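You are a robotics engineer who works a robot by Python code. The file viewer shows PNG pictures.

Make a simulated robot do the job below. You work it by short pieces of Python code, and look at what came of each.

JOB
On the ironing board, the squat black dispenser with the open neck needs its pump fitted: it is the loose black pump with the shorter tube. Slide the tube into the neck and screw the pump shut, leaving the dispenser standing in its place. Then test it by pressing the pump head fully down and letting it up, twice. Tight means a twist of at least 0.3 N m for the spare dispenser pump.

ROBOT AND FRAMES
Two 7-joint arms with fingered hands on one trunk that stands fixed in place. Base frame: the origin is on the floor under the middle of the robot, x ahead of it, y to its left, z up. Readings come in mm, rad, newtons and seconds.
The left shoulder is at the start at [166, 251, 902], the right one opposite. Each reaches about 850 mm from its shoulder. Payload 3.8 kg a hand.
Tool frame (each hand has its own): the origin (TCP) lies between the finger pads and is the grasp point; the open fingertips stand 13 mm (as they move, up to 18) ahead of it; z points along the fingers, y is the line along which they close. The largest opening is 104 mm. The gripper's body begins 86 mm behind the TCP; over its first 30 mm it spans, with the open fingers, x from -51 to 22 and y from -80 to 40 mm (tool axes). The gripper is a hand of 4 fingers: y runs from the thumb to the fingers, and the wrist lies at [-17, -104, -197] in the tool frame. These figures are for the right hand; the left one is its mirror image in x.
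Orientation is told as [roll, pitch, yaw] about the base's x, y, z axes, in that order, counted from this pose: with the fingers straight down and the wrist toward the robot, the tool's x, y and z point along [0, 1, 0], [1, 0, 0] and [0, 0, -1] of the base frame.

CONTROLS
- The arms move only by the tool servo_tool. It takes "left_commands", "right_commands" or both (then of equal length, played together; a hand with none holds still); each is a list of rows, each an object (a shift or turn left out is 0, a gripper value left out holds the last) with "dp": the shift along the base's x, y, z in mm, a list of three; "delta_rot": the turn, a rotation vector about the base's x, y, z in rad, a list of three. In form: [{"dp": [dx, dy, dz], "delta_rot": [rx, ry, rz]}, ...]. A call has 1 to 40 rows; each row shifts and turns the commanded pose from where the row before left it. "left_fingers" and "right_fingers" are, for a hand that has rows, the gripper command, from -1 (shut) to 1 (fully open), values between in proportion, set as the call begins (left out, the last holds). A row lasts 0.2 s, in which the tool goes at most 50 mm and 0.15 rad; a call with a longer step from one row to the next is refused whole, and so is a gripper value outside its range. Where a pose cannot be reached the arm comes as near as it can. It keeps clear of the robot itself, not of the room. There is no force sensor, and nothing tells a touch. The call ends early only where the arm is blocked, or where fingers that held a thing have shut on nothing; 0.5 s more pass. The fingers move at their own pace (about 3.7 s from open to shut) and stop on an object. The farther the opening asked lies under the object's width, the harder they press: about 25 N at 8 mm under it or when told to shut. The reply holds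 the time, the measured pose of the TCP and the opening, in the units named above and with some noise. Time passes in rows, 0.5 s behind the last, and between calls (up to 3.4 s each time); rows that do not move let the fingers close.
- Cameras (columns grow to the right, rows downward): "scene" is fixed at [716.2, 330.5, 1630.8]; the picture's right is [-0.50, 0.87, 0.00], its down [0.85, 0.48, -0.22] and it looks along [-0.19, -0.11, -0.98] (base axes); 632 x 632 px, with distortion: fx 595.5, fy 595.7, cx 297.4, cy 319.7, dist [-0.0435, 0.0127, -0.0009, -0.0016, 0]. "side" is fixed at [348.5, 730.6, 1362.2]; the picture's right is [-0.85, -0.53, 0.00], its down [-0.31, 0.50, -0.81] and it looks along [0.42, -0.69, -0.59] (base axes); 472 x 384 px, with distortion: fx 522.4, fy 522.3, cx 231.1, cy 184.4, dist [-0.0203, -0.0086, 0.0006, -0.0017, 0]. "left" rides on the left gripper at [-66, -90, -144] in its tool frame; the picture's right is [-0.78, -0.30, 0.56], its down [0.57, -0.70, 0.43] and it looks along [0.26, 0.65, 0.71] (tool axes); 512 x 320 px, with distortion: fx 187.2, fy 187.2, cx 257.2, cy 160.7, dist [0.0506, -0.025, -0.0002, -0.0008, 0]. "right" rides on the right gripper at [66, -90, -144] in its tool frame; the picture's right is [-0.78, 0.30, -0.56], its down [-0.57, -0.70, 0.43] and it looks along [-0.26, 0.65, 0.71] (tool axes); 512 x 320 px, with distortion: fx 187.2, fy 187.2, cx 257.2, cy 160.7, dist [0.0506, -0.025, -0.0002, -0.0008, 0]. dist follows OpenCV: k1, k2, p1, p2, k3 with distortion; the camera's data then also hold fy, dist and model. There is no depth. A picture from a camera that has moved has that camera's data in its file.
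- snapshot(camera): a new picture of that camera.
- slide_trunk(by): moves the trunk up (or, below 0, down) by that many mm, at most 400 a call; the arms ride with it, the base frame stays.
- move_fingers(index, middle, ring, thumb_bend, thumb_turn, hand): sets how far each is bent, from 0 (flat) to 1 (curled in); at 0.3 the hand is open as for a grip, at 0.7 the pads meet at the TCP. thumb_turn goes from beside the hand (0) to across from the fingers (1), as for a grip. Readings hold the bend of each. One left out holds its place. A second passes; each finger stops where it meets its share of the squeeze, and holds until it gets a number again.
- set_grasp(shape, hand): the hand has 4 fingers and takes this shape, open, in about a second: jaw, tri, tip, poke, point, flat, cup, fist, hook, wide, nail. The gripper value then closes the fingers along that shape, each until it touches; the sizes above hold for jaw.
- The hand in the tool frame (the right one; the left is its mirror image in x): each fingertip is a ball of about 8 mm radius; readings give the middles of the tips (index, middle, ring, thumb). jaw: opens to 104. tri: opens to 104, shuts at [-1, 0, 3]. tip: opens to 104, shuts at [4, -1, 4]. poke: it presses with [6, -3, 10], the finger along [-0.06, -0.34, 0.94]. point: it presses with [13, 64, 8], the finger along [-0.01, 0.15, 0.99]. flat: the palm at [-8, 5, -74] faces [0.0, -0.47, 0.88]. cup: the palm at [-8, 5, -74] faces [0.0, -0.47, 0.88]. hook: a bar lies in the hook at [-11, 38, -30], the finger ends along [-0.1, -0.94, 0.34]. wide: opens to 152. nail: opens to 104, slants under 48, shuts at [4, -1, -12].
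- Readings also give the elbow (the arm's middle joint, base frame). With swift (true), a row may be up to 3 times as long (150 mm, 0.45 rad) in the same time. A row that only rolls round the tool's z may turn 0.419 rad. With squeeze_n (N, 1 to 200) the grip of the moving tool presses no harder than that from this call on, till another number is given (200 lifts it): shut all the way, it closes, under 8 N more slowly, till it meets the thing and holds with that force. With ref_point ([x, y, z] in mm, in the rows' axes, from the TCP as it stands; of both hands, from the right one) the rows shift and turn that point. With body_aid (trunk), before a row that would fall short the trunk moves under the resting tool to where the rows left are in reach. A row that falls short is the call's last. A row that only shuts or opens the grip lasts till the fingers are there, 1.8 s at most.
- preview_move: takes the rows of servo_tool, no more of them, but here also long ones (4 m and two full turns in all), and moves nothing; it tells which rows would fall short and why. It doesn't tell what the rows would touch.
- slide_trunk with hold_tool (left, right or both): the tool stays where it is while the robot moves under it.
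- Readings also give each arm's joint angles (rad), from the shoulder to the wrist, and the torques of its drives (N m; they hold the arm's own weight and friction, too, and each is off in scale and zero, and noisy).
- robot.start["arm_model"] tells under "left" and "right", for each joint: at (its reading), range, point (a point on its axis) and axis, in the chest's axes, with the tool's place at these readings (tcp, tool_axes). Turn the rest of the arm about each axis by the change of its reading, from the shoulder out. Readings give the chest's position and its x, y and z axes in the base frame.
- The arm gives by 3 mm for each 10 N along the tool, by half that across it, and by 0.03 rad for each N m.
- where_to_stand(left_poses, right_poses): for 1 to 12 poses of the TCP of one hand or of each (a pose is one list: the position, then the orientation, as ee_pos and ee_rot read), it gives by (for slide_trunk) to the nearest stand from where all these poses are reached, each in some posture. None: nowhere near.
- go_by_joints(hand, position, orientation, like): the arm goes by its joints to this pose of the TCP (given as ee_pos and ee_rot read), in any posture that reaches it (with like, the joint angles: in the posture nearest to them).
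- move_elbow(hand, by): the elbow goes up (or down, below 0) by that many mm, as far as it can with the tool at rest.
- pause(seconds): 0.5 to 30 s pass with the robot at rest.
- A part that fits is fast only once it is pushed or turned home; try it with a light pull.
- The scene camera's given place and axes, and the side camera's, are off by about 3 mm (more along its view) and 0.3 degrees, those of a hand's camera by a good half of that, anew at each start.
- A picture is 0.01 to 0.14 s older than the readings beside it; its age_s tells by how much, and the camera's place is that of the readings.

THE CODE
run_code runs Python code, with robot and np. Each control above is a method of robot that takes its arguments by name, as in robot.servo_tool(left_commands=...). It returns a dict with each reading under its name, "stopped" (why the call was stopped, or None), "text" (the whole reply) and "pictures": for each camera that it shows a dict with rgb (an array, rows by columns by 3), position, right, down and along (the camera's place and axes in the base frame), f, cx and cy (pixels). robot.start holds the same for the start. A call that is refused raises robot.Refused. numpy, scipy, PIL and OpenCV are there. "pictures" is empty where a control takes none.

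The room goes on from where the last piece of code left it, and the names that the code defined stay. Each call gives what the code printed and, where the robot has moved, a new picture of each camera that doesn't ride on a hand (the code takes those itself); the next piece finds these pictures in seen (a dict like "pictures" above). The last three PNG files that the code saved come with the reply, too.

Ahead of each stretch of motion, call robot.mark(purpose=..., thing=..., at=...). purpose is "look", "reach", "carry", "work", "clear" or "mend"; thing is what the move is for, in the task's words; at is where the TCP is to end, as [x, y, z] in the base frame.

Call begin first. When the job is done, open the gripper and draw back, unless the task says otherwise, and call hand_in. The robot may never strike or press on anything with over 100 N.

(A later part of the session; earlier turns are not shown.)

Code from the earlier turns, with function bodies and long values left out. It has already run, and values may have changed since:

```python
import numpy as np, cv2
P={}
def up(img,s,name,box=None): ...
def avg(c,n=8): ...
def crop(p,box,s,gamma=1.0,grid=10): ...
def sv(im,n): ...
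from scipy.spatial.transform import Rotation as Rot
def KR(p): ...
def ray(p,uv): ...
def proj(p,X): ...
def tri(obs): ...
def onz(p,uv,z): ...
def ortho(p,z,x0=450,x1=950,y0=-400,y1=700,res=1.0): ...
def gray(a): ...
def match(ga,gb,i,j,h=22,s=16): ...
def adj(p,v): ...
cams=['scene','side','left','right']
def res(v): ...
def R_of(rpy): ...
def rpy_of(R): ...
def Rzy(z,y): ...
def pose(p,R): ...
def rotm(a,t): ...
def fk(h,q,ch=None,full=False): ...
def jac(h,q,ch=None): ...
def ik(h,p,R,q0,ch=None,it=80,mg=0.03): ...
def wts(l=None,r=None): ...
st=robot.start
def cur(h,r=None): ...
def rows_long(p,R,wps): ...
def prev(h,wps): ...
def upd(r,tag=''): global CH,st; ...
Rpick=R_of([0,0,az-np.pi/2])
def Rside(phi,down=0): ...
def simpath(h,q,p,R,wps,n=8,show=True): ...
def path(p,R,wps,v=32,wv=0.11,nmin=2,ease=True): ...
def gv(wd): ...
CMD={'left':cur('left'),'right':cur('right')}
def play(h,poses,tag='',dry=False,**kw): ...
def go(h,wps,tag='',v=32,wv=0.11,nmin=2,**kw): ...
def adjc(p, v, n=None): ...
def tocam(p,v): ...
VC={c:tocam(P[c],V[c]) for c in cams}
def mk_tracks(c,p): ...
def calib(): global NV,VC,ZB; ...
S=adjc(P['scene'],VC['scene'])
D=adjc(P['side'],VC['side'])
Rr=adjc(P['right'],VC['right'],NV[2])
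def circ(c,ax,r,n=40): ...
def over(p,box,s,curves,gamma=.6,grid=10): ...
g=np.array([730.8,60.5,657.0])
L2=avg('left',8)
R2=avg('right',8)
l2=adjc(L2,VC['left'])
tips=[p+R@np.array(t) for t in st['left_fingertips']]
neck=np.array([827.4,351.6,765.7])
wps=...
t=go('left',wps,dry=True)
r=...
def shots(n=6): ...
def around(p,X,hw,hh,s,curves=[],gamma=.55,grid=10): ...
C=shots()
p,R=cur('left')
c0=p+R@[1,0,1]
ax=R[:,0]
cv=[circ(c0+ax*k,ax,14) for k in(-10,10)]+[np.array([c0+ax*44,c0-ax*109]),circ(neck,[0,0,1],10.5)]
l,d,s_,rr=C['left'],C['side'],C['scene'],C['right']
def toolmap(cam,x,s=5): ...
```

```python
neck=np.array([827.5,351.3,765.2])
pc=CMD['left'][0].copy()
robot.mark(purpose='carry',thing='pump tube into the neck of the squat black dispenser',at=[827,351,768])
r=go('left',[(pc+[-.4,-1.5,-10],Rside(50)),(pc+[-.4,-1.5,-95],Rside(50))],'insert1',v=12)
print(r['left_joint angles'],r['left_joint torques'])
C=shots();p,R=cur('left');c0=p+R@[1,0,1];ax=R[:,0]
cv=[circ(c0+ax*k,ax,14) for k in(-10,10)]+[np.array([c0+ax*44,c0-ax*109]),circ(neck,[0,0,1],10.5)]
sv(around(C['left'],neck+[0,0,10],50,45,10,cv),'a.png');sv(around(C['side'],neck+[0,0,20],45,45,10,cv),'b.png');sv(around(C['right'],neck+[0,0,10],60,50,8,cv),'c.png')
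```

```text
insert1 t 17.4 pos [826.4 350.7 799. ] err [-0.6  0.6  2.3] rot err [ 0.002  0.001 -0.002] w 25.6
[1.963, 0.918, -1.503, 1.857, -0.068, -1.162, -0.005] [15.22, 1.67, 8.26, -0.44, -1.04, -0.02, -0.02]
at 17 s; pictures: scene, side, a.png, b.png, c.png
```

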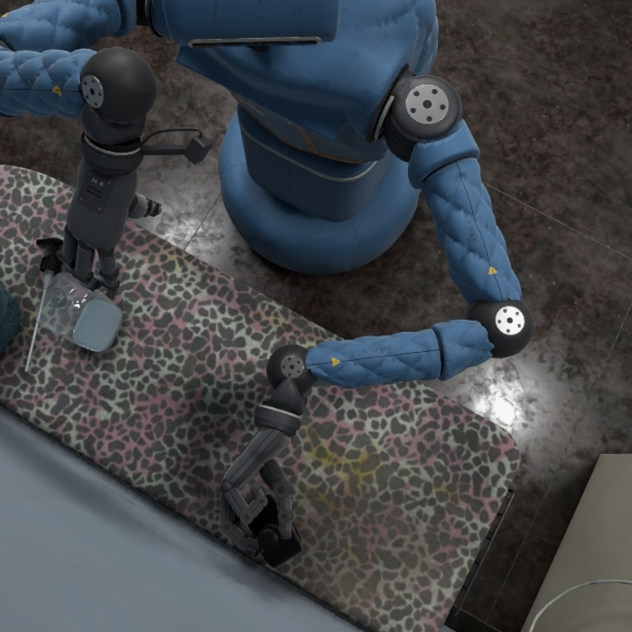

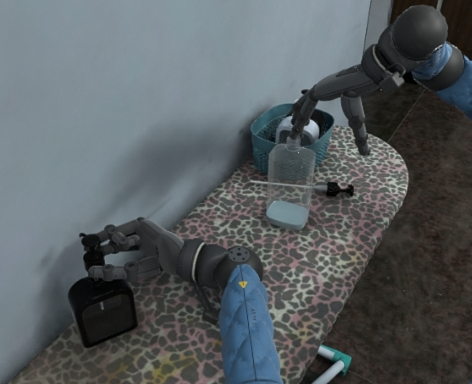

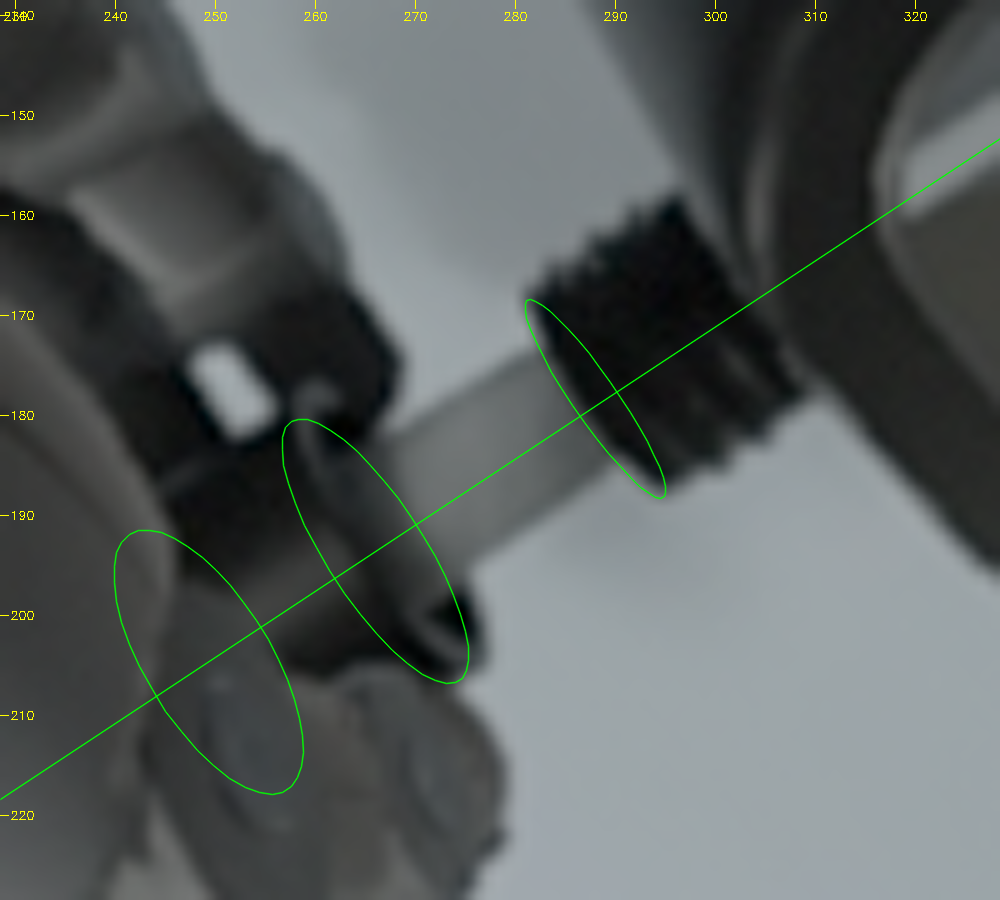

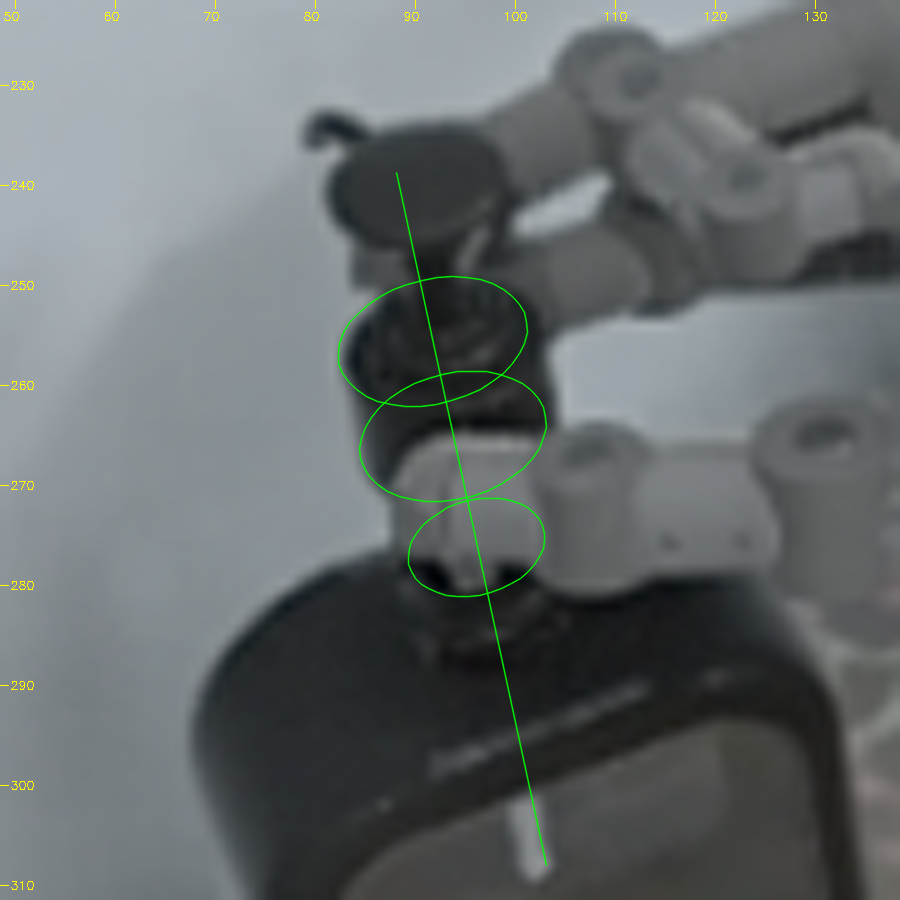

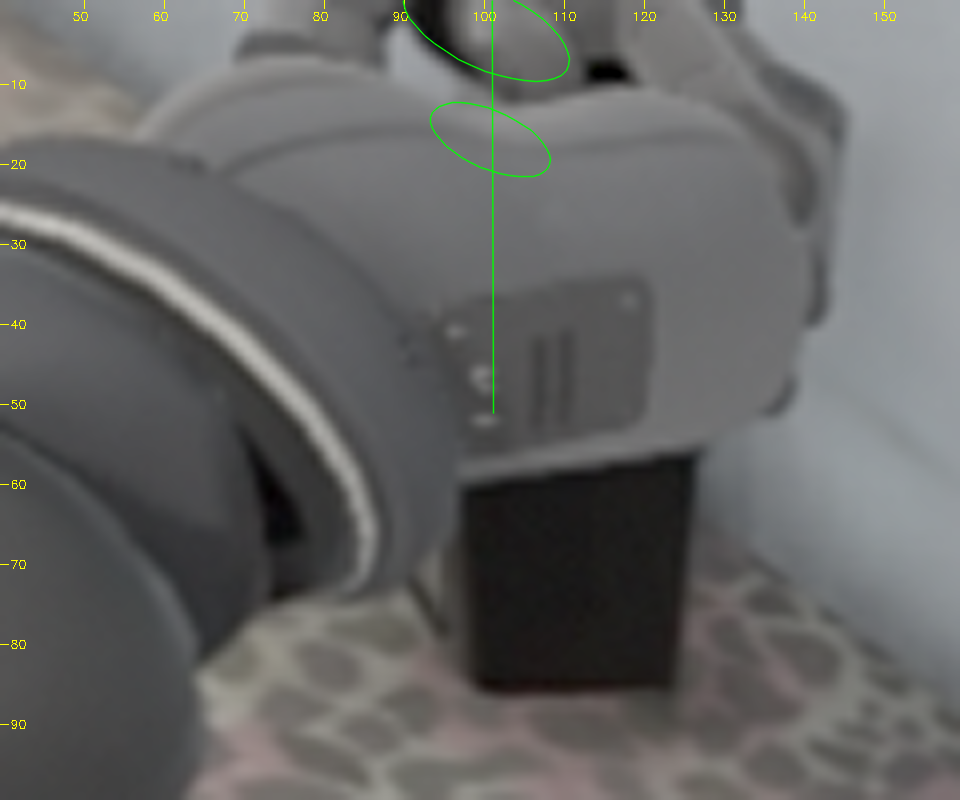

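```python
def avg(c,n=8):
    ps=[robot.snapshot(camera=c)['pictures'][c] for i in range(n)]
    p=dict(ps[-1]);p['f32']=np.mean([x['rgb'].astype(float) for x in ps],0);p['rgb']=np.clip(p['f32'],0,255).astype(np.uint8)
    for k in ['position','right','down','along']: p[k]=np.mean([x[k] for x in ps],0)
    p['sd']=np.std([x['position'] for x in ps],0);p['raw']=(p['position'].copy(),KR(p)[1])
    return p
CT={}
for h in ['left','right']:
    p_,R_=cur(h,robot.start);CT[h]=(R_.T@(P[h]['position']-p_),KR(P[h])[1]@R_)
def tcp_of(h,cam):
    pos,Rc=cam['raw'];R=Rc.T@CT[h][1];return pos-R@CT[h][0],R
C=shots(10);p,R=tcp_of('left',C['left']);print(p,Rot.from_matrix(R@Rside(50).T).as_rotvec(),C['left']['sd'])
c0=p+R@[1,0,1];ax=R[:,0]
cv=[circ(c0+ax*k,ax,14) for k in(-10,10,42)]+[np.array([c0+ax*44,c0-ax*109]),circ(neck,[0,0,1],10.5)]
sv(around(C['scene'],neck+[0,0,60],35,35,12,cv,.4),'a.png')
sv(over(C['left'],(235,100,395,230),7,cv),'b.png')
# wall plane sweep
def wallmap(cam,x):
    ys=np.arange(520,-150,-1.);zs=np.arange(950,645,-1.);Z,Y=np.meshgrid(zs,ys,indexing='ij')
    uv=proj(cam,np.c_[np.full(Y.size,x),Y.ravel(),Z.ravel()]).astype(np.float32)
    return cv2.remap(cam['f32'].mean(2).astype(np.float32),uv[:,0].reshape(Y.shape),uv[:,1].reshape(Y.shape),cv2.INTER_CUBIC)
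def hp(g): return cv2.GaussianBlur(g,(0,0),2)/(cv2.GaussianBlur(g,(0,0),9)+1)-1
sv(np.clip(np.vstack([hp(wallmap(c,900)) for c in (S,D,Rr)])*1500+140,0,255).astype(np.uint8),'c.png')
```

```text
[825.488 350.557 797.275] [ 0.003 -0.002 -0.002] [0. 0. 0.]
at 17 s; pictures: a.png, b.png, c.png
```

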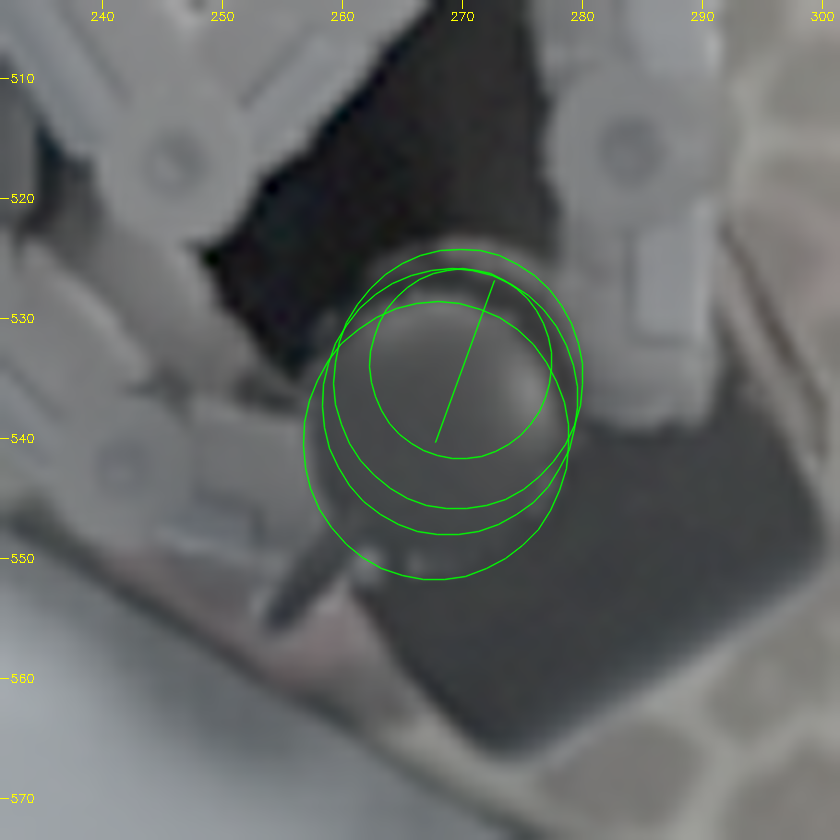

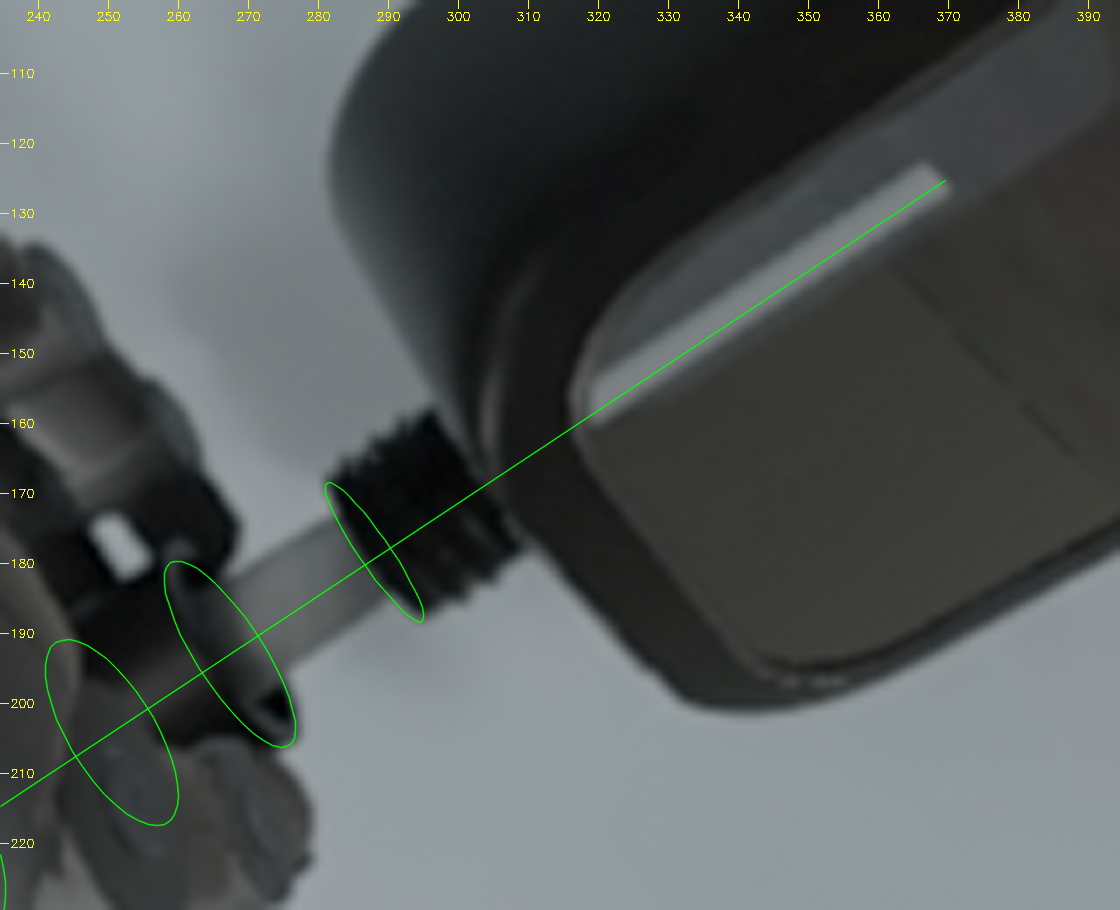

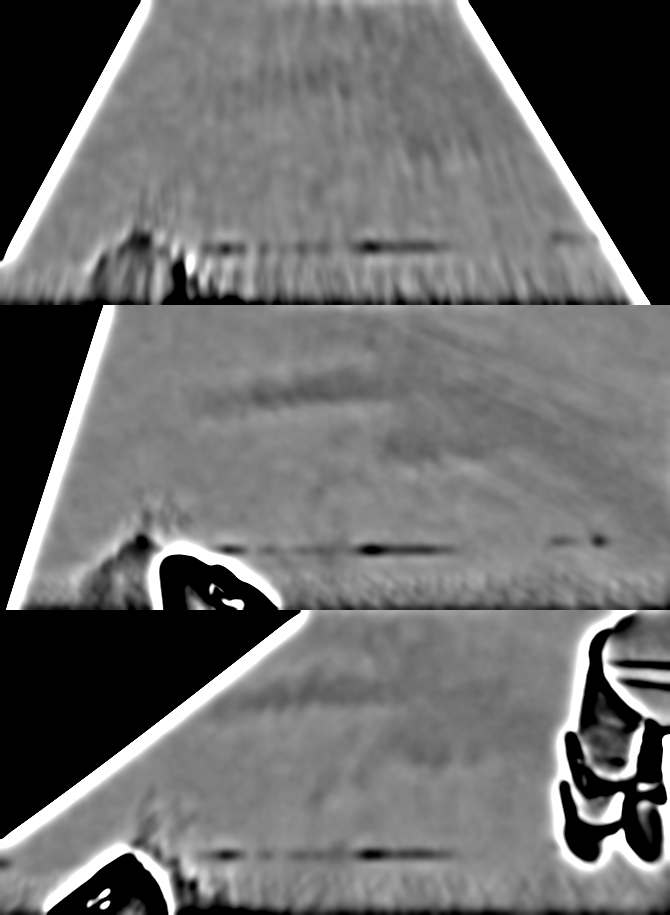

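```python
pc=CMD['left'][0].copy();print(pc)
tgt=np.array([pc[0]+1.2,pc[1]+.3,768.])
r=go('left',[(np.r_[tgt[:2],788],Rside(50,1.3)),(tgt,Rside(50,1.3))],'insert2',v=6)
print(r['left_joint angles'],r['left_joint torques'],r['left_fingertips'])
def look(extra=[],n=6):
    global C
    C=shots(n);p,R=tcp_of('left',C['left']);print('tcp',p,'rpy deg',np.degrees(rpy_of(R)))
    cv=[circ(neck,[0,0,1],10.5)]+extra
    sv(around(C['left'],neck+[0,0,0],60,55,9,cv,.45),'a.png');sv(around(C['side'],neck+[0,0,-20],55,60,8,cv,.45),'b.png');sv(around(C['scene'],neck,55,55,8,cv,.45),'c.png')
look()
```

```text
[827.  350.1 796.7]
insert2 t 19.3 pos [826.5 351.1 768.4] err [-1.7  0.7  0.4] rot err [ 0.002 -0.005  0.   ] w 26.1
[1.902, 0.915, -1.504, 1.843, -0.12, -1.154, 0.045] [15.63, 1.08, 8.16, -0.44, -1.02, -0.19, -0.05] [[-8.6, 21.1, 4.1], [10.2, 20.0, 2.2], [30.8, -5.0, -64.3], [0.0, -20.8, 2.6]]
tcp [825.434 351.499 766.735] rpy deg [ 89.112  -0.122 -40.005]
at 19 s; pictures: scene, side, a.png, b.png, c.png
```

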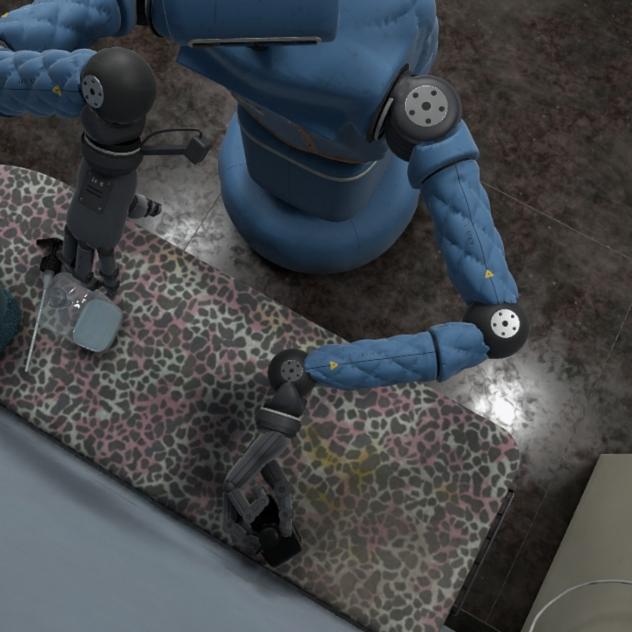

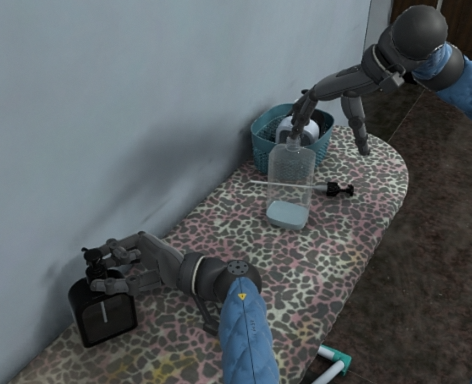

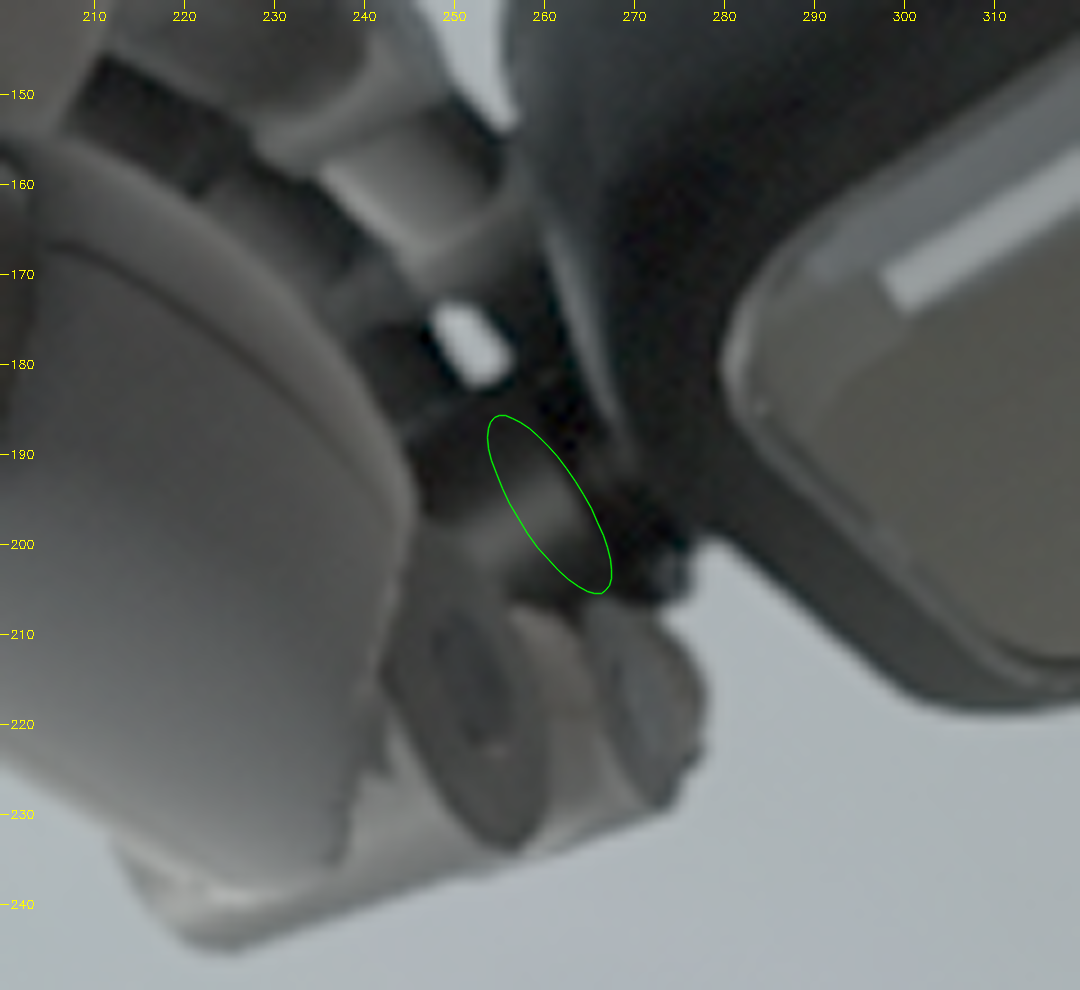

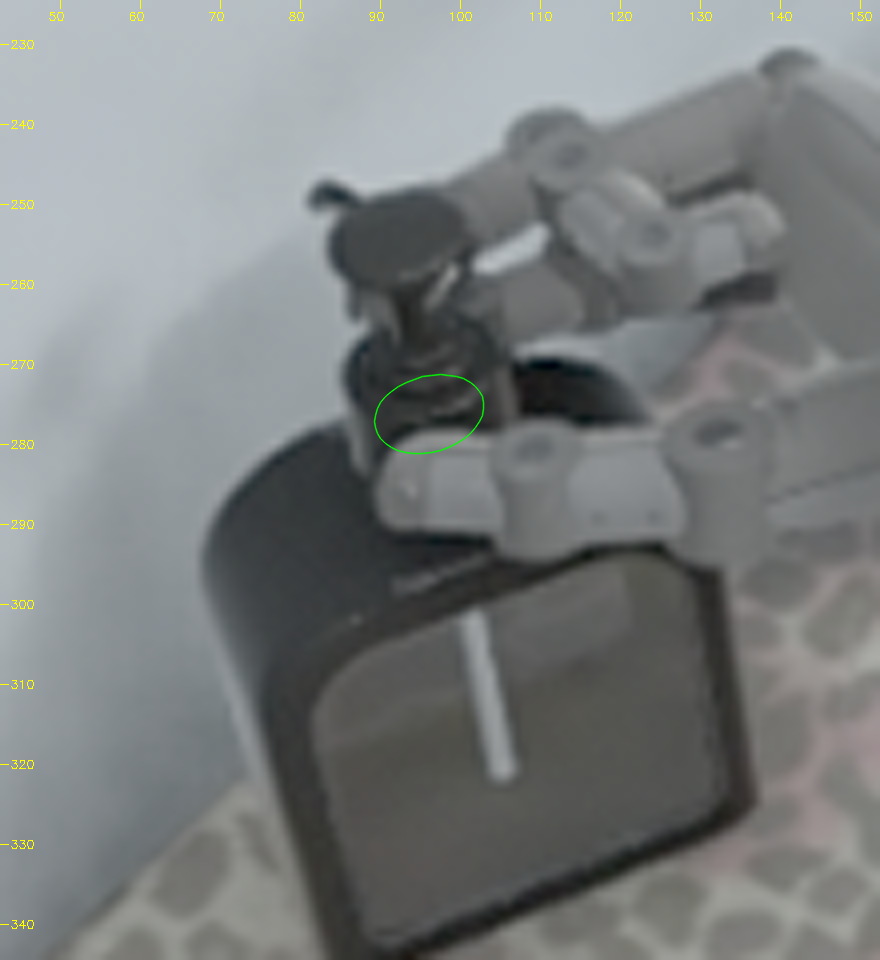

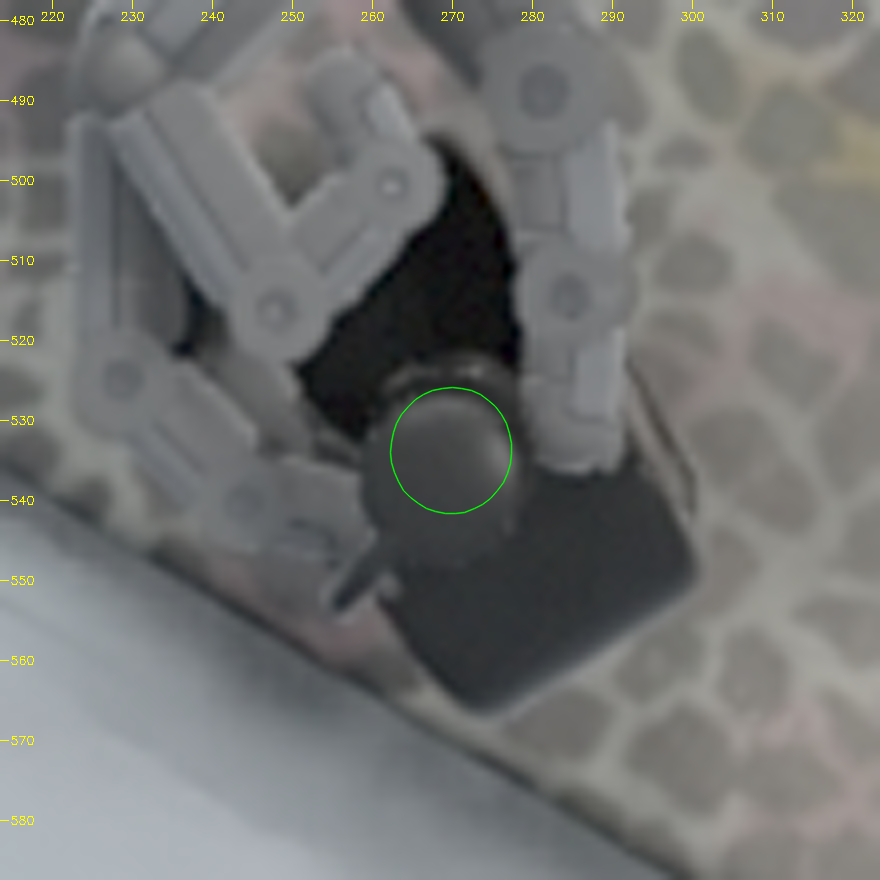

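```python
def Rtop(psi): return R_of([0,0,np.radians(psi)])
pc,Rc=CMD['left']
wps=[(pc-Rc[:,2]*42+[0,0,8],Rc),(np.array([783,322,830.]),R_of(np.radians([50,0,-5]))),(np.array([800,338,852.]),R_of(np.radians([15,0,50]))),(np.array([827.5,351,835.]),Rtop(85))]
ps=[(pc,Rc)]+path(pc,Rc,wps,v=25,wv=.12)
print(len(ps),play('left',ps+[(np.array([827.5,351,770.]),Rtop(85)),(np.array([827.5,351,770.]),Rtop(-35))],dry=True))
simpath('left',np.array(st['left_joint angles']),pc,Rc,wps+[(np.array([827.5,351,765.]),Rtop(k)) for k in (85,55,25,-5,-35)])
```

```text
28 left hand would fall short: row 26, 27, 28, 29 (row 26: the arm is stretched; short by 6.0 mm and 0.087 rad; another posture of the arm reaches the last pose; with body_aid the robot looks for a place from which the rows are in reach)
left fingertips at the last pose, as now bent (base frame): [[839.0, 332.0, 766.0], [851.0, 348.0, 767.0], [840.0, 378.0, 834.0], [810.0, 363.0, 767.0]]
[801.21  318.234 776.953] [ 1.907  0.876 -1.503  1.931 -0.1   -1.279  0.025] 0.0 0.0 elbow [422.235 479.035 806.259] wrist [595.15  235.125 798.289]
[783. 322. 830.] [ 2.07   0.558 -1.17   1.513  0.457 -1.844  0.156] 0.0 0.0 elbow [483.6   397.845 853.263] wrist [666.839 191.893 969.289]
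[800. 338. 852.] [ 2.252  0.287 -1.074  0.732  0.503 -1.973  0.853] 0.0 0.0 elbow [504.26  316.638 912.73 ] wrist [ 759.4    235.794 1046.228]
[827.5 351.  835. ] [ 2.292  0.153 -1.083  0.365  0.444 -1.92   1.402] 11.0 0.018 elbow [507.043 273.396 926.298] wrist [ 787.053  248.593 1028.441]
[827.5 351.  765. ] [ 2.25   0.025 -1.11   0.065  0.466 -1.717  1.399] 1.6 0.009 elbow [510.882 231.88  912.258] wrist [805.307 248.523 962.172]
[827.5 351.  765. ] [ 2.268  0.069 -1.055  0.065  0.54  -1.536  0.905] 22.3 0.124 elbow [509.611 246.923 919.73 ] wrist [802.153 276.466 974.512]
[827.5 351.  765. ] [ 2.284  0.155 -0.918  0.065  0.698 -1.396  0.317] 32.9 0.183 elbow [506.406 276.849 927.6  ] wrist [794.891 331.029 985.005]
[827.5 351.  765. ] [ 2.276  0.252 -0.732  0.065  0.887 -1.366 -0.318] 28.7 0.16 elbow [501.376 311.37  928.029] wrist [784.471 392.388 980.455]
[827.5 351.  765. ] [ 2.254  0.315 -0.582  0.065  1.031 -1.456 -0.879] 11.8 0.066 elbow [497.255 334.643 922.834] wrist [776.381 432.565 967.05 ]
at 19 s; pictures: scene, side
```

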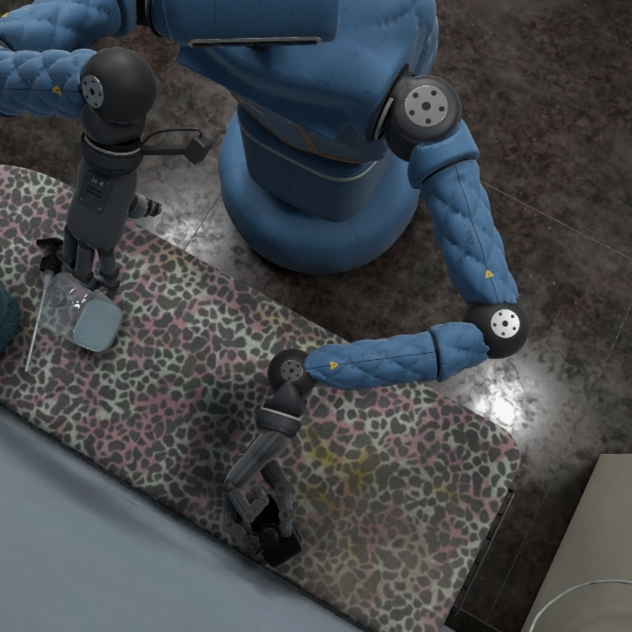

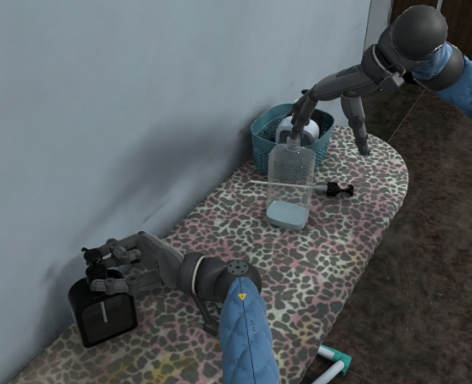

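```python
N=np.array([827.5,351.3,0])
def seg(psi0):
    return [(pc-Rc[:,2]*45+[0,0,10],Rc),(np.array([778,325,803.]),R_of(np.radians([50,0,-15]))),(np.array([775,355,815.]),R_of(np.radians([12,0,35]))),(np.array([805,358,806.]),Rtop(psi0-10)),(N+[0,0,790],Rtop(psi0-2)),(N+[0,0,770],Rtop(psi0))]
for psi0 in (70,75,80):
    wps=seg(psi0);ps=[(pc,Rc)]+path(pc,Rc,wps,v=25,wv=.12)
    print(psi0,len(ps),play('left',ps+[(N+[0,0,768],Rtop(psi0-120))],dry=True))
q=simpath('left',np.array(st['left_joint angles']),pc,Rc,seg(72)+[(N+[0,0,765],Rtop(k)) for k in (42,12,-18,-38,-48)])
```

```text
70 27 every row is in reach
left fingertips at the last pose, as now bent (base frame): [[834.0, 329.0, 764.0], [849.0, 342.0, 765.0], [847.0, 374.0, 832.0], [814.0, 367.0, 765.0]]
75 28 every row is in reach
left fingertips at the last pose, as now bent (base frame): [[836.0, 330.0, 764.0], [850.0, 344.0, 765.0], [845.0, 376.0, 832.0], [812.0, 366.0, 765.0]]
80 28 every row is in reach
left fingertips at the last pose, as now bent (base frame): [[837.0, 331.0, 764.0], [850.0, 346.0, 765.0], [842.0, 377.0, 832.0], [811.0, 364.0, 765.0]]
[799.282 315.937 779.021] [ 1.91   0.874 -1.502  1.939 -0.096 -1.289  0.02 ] 0.1 0.0 elbow [422.828 478.555 806.991] wrist [593.217 232.835 800.354]
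[778. 325. 803.] [ 2.024  0.689 -1.196  1.681  0.532 -1.705  0.14 ] 0.0 0.0 elbow [462.265 434.037 840.234] wrist [641.015 217.039 942.29 ]
[775. 355. 815.] [ 2.051  0.558 -0.944  1.259  0.596 -1.977  0.802] 0.1 0.0 elbow [482.187 400.559 853.401] wrist [ 703.53   275.24  1010.743]
[805. 358. 806.] [ 2.083  0.458 -0.967  1.026  0.522 -1.977  1.233] 0.2 0.001 elbow [495.316 371.004 862.451] wrist [ 741.041  273.686 1002.461]
[827.5 351.3 790. ] [ 2.121  0.323 -1.001  0.753  0.461 -1.912  1.305] 0.0 0.0 elbow [508.024 328.907 873.631] wrist [775.993 258.959 986.565]
[827.5 351.3 770. ] [ 2.084  0.327 -1.001  0.769  0.454 -1.914  1.356] 0.0 0.0 elbow [508.748 330.089 861.871] wrist [779.269 257.216 966.571]
[827.5 351.3 765. ] [ 1.984  0.529 -0.949  1.112  0.611 -1.748  1.004] 0.0 0.0 elbow [486.634 392.188 833.975] wrist [738.673 293.962 961.575]
[827.5 351.3 765. ] [ 1.937  0.64  -0.875  1.18   0.846 -1.536  0.525] 0.0 0.0 elbow [468.076 424.544 824.207] wrist [721.902 346.089 961.581]
[827.5 351.3 765. ] [ 1.944  0.642 -0.8    1.013  1.138 -1.441 -0.103] 0.0 0.0 elbow [467.138 426.318 828.06 ] wrist [733.44  399.625 961.573]
[827.5 351.3 765. ] [ 2.016  0.562 -0.766  0.734  1.296 -1.495 -0.591] 0.0 0.0 elbow [480.198 404.67  847.506] wrist [755.626 428.904 961.557]
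[827.5 351.3 765. ] [ 2.105  0.473 -0.764  0.466  1.337 -1.544 -0.885] 0.0 0.0 elbow [490.977 378.969 873.328] wrist [770.129 440.199 961.536]
at 19 s; pictures: scene, side
```

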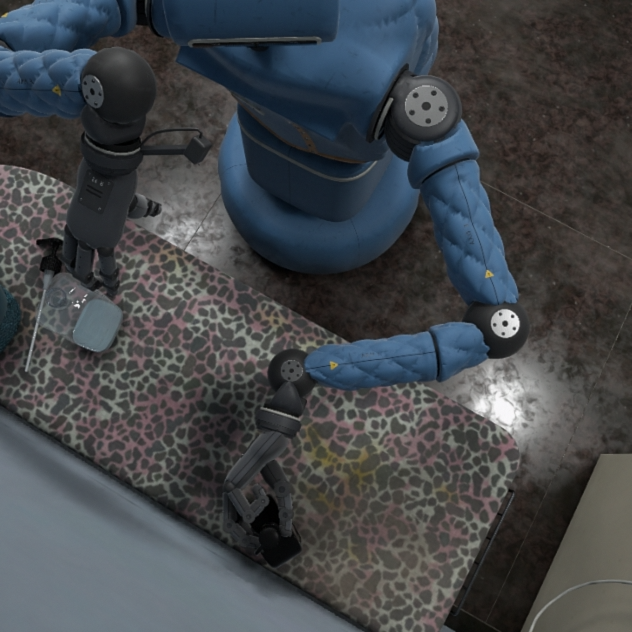

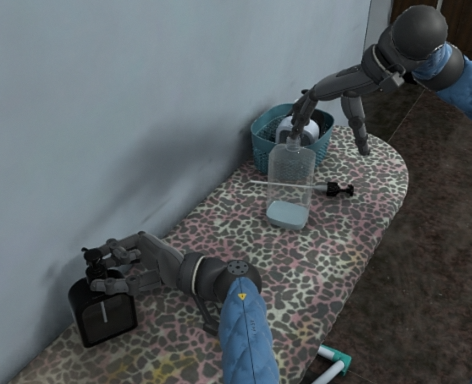

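```python
def handpts(w,ring='curl'):
    k=w-26;ch=[]
    for xs in [(-11,-12,-11,-9.5),(12,12,11.5,11)]+([(36,36,34,32)] if ring!='curl' else []):
        ch.append(([(xs[0],31,-80),(xs[1],48+.235*k,-32-.12*k),(xs[2],35+.4*k,-3-.1*k),(xs[3],21+.5*k,4)],[11,9.5,8.5,8]))
    if ring=='curl': ch.append(([(37,31,-80),(34,20,-33),(31,-7,-45),(31,-5,-63)],[12,9.5,8.5,8]))
    ch.append(([(0,-31,-85),(0,-36-.2*k,-50),(0,-29-.39*k,-18),(0,-21-.5*k,3)],[14,12,9.5,8]))
    for x in(-10,12,36): ch.append(([(x,31,-82),(x,-50,-112)],[11,18]))
    pts=[];rs=[]
    for c,r in ch:
        c=np.array(c,float)
        for i in range(len(c)-1):
            for s in np.linspace(0,1,7): pts.append(c[i]*(1-s)+c[i+1]*s);rs.append(r[i]*(1-s)+r[i+1]*s)
    return np.array(pts),np.array(rs)
def cyl(X,z0,z1,r):
    a=np.hypot(X[:,0]-N[0],X[:,1]-N[1])-r;b=np.abs(X[:,2]-(z0+z1)/2)-(z1-z0)/2
    return np.hypot(np.maximum(a,0),np.maximum(b,0))+np.minimum(np.maximum(a,b),0)
def clear(p,R,w,zc,azs,ring='curl'):
    h,rs=handpts(w,ring);X=p+h@R.T;e=np.array([np.cos(np.radians(azs)),np.sin(np.radians(azs)),0])
    sp=np.array([N+e*a_+[0,0,zc+b_] for a_,b_ in[(14,41),(18,40),(22,38.5),(25,36),(26,34)]])
    U=np.array([[.5,.866,0],[.866,-.5,0],[0,0,1]]);B=np.abs((X-N-[0,0,692.5])@U.T)-[46,24,52.5]
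    return np.round([(cyl(X,zc-10,zc+10,14)-rs).min(),(cyl(X,zc+36,zc+44,14)-rs).min(),(np.linalg.norm(X[:,None]-sp,axis=2).min(1)-2.2-rs).min(),(np.linalg.norm(np.maximum(B,0),axis=1)-rs).min(),(900-X[:,0]-rs).min()],1)
wps=[(pc-Rc[:,2]*45+[0,0,8],Rc),(np.array([778,322,800.]),R_of(np.radians([52,-5,-18]))),(np.array([782,352,815.]),R_of(np.radians([15,-8,25]))),(np.array([810,355,808.]),R_of(np.radians([2,-3,55]))),(N+[0,0,792],Rtop(70)),(N+[0,0,772],Rtop(75))]
ps=path(pc,Rc,wps,v=18,wv=.12)
print('collar head spout body wall')
for p_,R_ in [(pc,Rc)]+ps: print(p_,clear(p_,R_,56,767,-12))
print(play('left',ps,dry=True))
```

```text
collar head spout body wall
[828.2 350.4 768. ] [13.  14.9 17.3 10.8 31. ]
[823.558 344.217 769.177] [12.8 22.1 19.9 11.  35.6]
[813.863 330.999 771.713] [17.6 27.9 30.1 12.1 45.3]
[803.146 318.156 775.143] [28.6 34.9 43.4 13.9 56. ]
[796.76  315.982 778.681] [33.2 34.  45.6 16.8 61.4]
[791.607 316.369 782.509] [32.2 29.9 42.5 21.2 64.3]
[787.031 317.1   786.497] [31.1 25.9 39.5 25.8 66.8]
[783.207 318.112 790.459] [30.2 22.2 36.7 30.2 68.6]
[780.312 319.34  794.207] [29.5 18.6 33.9 34.2 69.8]
[778.522 320.723 797.557] [28.7 14.9 31.1 37.7 70. ]
[778.001 322.211 800.33 ] [27.5 10.7 27.8 40.8 69. ]
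[778.082 324.745 802.91 ] [25.5  5.2 23.9 44.7 66.8]
[778.29  328.572 805.514] [23.7  0.1 20.1 48.6 64.8]
[778.625 333.219 808.022] [22.9 -1.2 17.5 52.1 61.8]
[779.085 338.211 810.317] [23.7 -2.4 15.4 55.2 59.3]
[779.67  343.073 812.28 ] [25.7 -8.3 10.5 57.7 57.3]
[780.378 347.331 813.792] [27.6 -6.4  9.1 59.6 55.8]
[781.209 350.511 814.735] [28.6 -5.4 10.8 60.6 54.7]
[782.207 352.162 814.99 ] [28.8 -5.2 13.5 60.8 54.2]
[785.367 353.118 814.523] [28.4 -5.1 15.8 60.4 52.4]
[791.002 353.939 813.412] [27.5 -3.1 16.9 57.3 49. ]
[798.071 354.564 811.738] [26.3  0.7 17.6 53.7 44.8]
[805.533 354.93  809.582] [25.3  5.2 19.3 51.1 41. ]
[812.9   354.753 806.761] [24.3  9.6 21.8 49.2 37.8]
[822.616 352.658 800.704] [21.6 14.2 24.5 43.9 32.8]
[827.5   351.3   791.455] [16.8 15.9 28.6 34.5 33.1]
[827.5   351.3   779.193] [14.  11.4 31.9 22.2 35.8]
[827.5 351.3 772. ] [14.   9.3 31.3 15.  37.2]
every row is in reach
left fingertips at the last pose, as now bent (base frame): [[841.0, 369.0, 768.0], [822.0, 374.0, 769.0], [797.0, 354.0, 836.0], [822.0, 331.0, 769.0]]
at 19 s; pictures: scene, side
```

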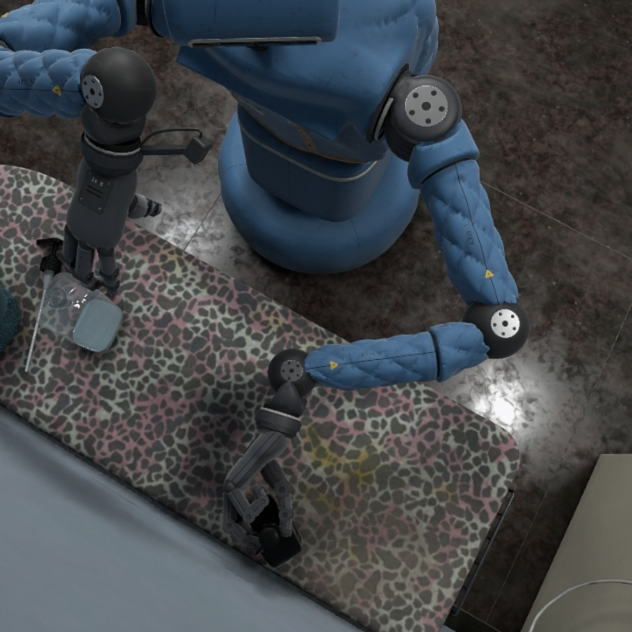

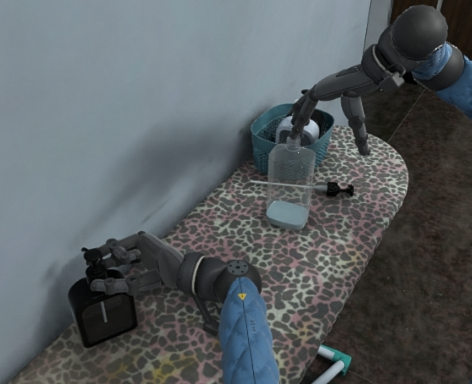

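```python
wps=[(pc-Rc[:,2]*14+[0,0,14],R_of(np.radians([84,0,-37]))),(np.array([820,341,800.]),R_of(np.radians([52,-5,-12]))),(np.array([826,350,802.]),R_of(np.radians([15,-5,28]))),(N+[0,0,788],R_of(np.radians([2,-1,58]))),(N+[0,0,772],Rtop(75))]
ps=path(pc,Rc,wps,v=18,wv=.125)
cl=np.array([clear(p_,R_,56,767,-12) for p_,R_ in ps]);print(len(ps),cl.min(0))
t=play('left',ps,dry=True);print(t)
if t.startswith('every') and cl.min()>7:
    robot.mark(purpose='reach',thing='collar of the pump, from above',at=[827.5,351.3,770])
    r=play('left',[(pc,Rc)]+ps,'regrip',f=gv(56))
    print(r['text'])
    look([circ(N+[0,0,z],[0,0,1],14) for z in (757,777,809)])
```

```text
23 [13.1  7.1 -2.3 14.2  8.7]
every row is in reach
left fingertips at the last pose, as now bent (base frame): [[841.0, 369.0, 768.0], [822.0, 374.0, 769.0], [797.0, 354.0, 836.0], [821.0, 330.0, 769.0]]
at 19 s; pictures: scene, side
```

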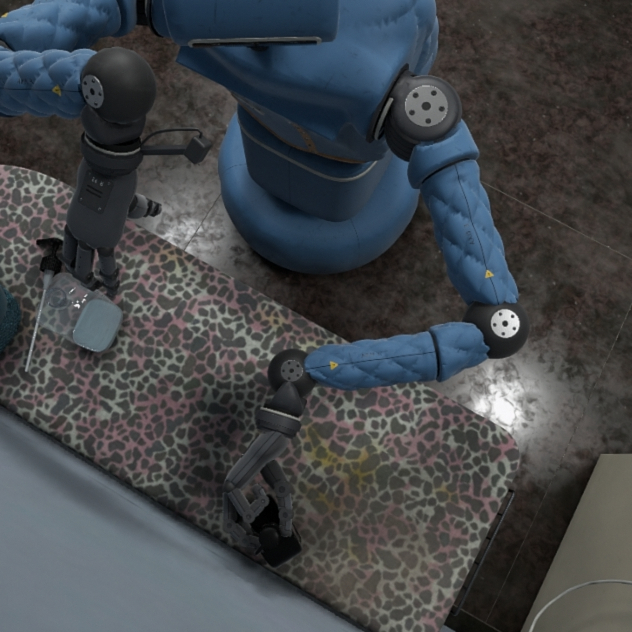

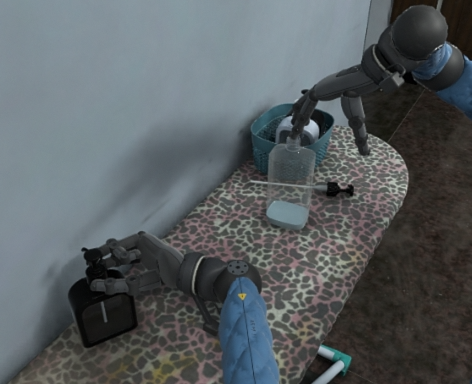

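```python
def mk(x):
    x=x.reshape(3,6)
    return [(w[:3],R_of(np.radians(w[3:]))) for w in x]+[(N+[0,0,786],R_of(np.radians([2,-1,62]))),(N+[0,0,772],Rtop(75))]
x0=np.array([[814,333,778,84,0,-35],[808,332,796,52,-3,-5],[820,345,800,17,-3,35.]]).ravel()
def cost(x):
    ps=path(pc,Rc,mk(x),v=100,wv=1,nmin=26,ease=False)
    cl=np.array([clear(p_,R_,60,767,-12) for p_,R_ in ps])
    return (np.maximum(11-cl,0)**2).sum()+0.004*((x-x0)**2).sum()
x=x0.copy();c=cost(x);rng=np.random.default_rng(1)
for i in range(500):
    y=x+rng.normal(size=18)*2*(rng.random(18)<.3);cy=cost(y)
    if cy<c: x,c=y,cy
print(x.reshape(3,6),c)
ps=path(pc,Rc,mk(x),v=18,wv=.125)
cl=np.array([clear(p_,R_,60,767,-12) for p_,R_ in ps]);print(len(ps),cl.min(0))
t=play('left',ps,dry=True);print(t)
```

```text
[[812.381 330.066 774.863  85.476   0.001 -35.062]
 [811.052 323.103 807.388  52.37   -5.43  -15.587]
 [829.188 338.436 816.518  12.496 -15.057  32.631]] 6.654715877133554
24 [15.1  9.3 11.1 12.4 11.4]
every row is in reach
left fingertips at the last pose, as now bent (base frame): [[841.0, 369.0, 768.0], [822.0, 374.0, 769.0], [797.0, 354.0, 836.0], [822.0, 331.0, 769.0]]
at 19 s; pictures: scene, side
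```

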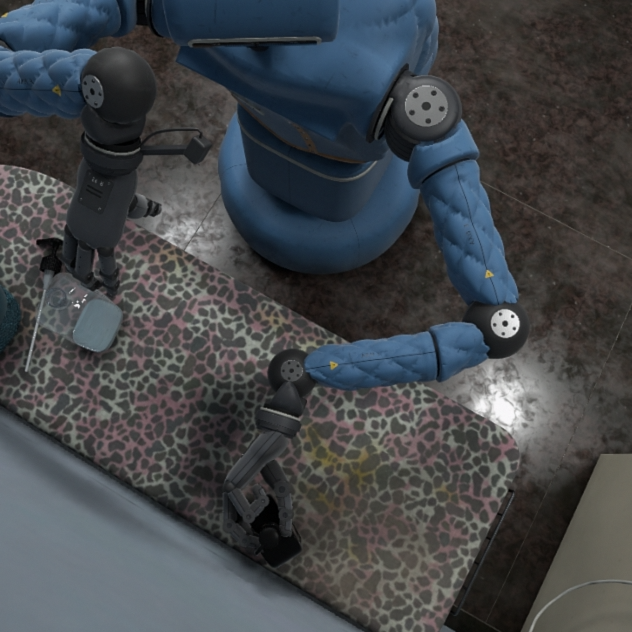

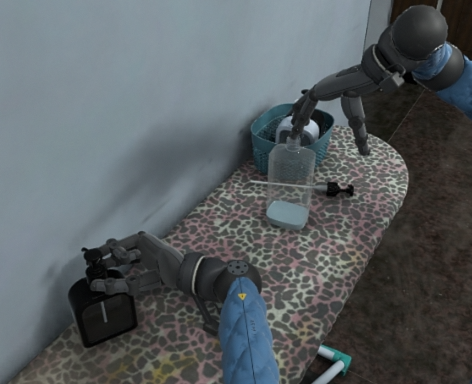

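```python
robot.mark(purpose='reach',thing='collar of the pump, from above',at=[827.5,351.3,770])
r=play('left',[(pc,Rc)],'open',f=gv(60))
print(r['left_fingertips'],r['left_joint torques'])
look([circ(N+[0,0,z],[0,0,1],14) for z in (757,777,809)])
```

```text
open t 20.8 pos [826.6 351.  768.6] err [-1.6  0.6  0.6] rot err [ 0.002 -0.005  0.   ] w 59.3
[[-9.5, 37.7, 4.4], [11.5, 37.7, 3.1], [29.9, -7.0, -54.9], [0.1, -38.5, 3.0]] [15.44, 1.71, 8.14, -0.27, -1.03, -0.17, -0.02]
tcp [825.451 351.386 766.802] rpy deg [ 89.099  -0.122 -40.013]
at 21 s; pictures: scene, side, a.png, b.png, c.png
```

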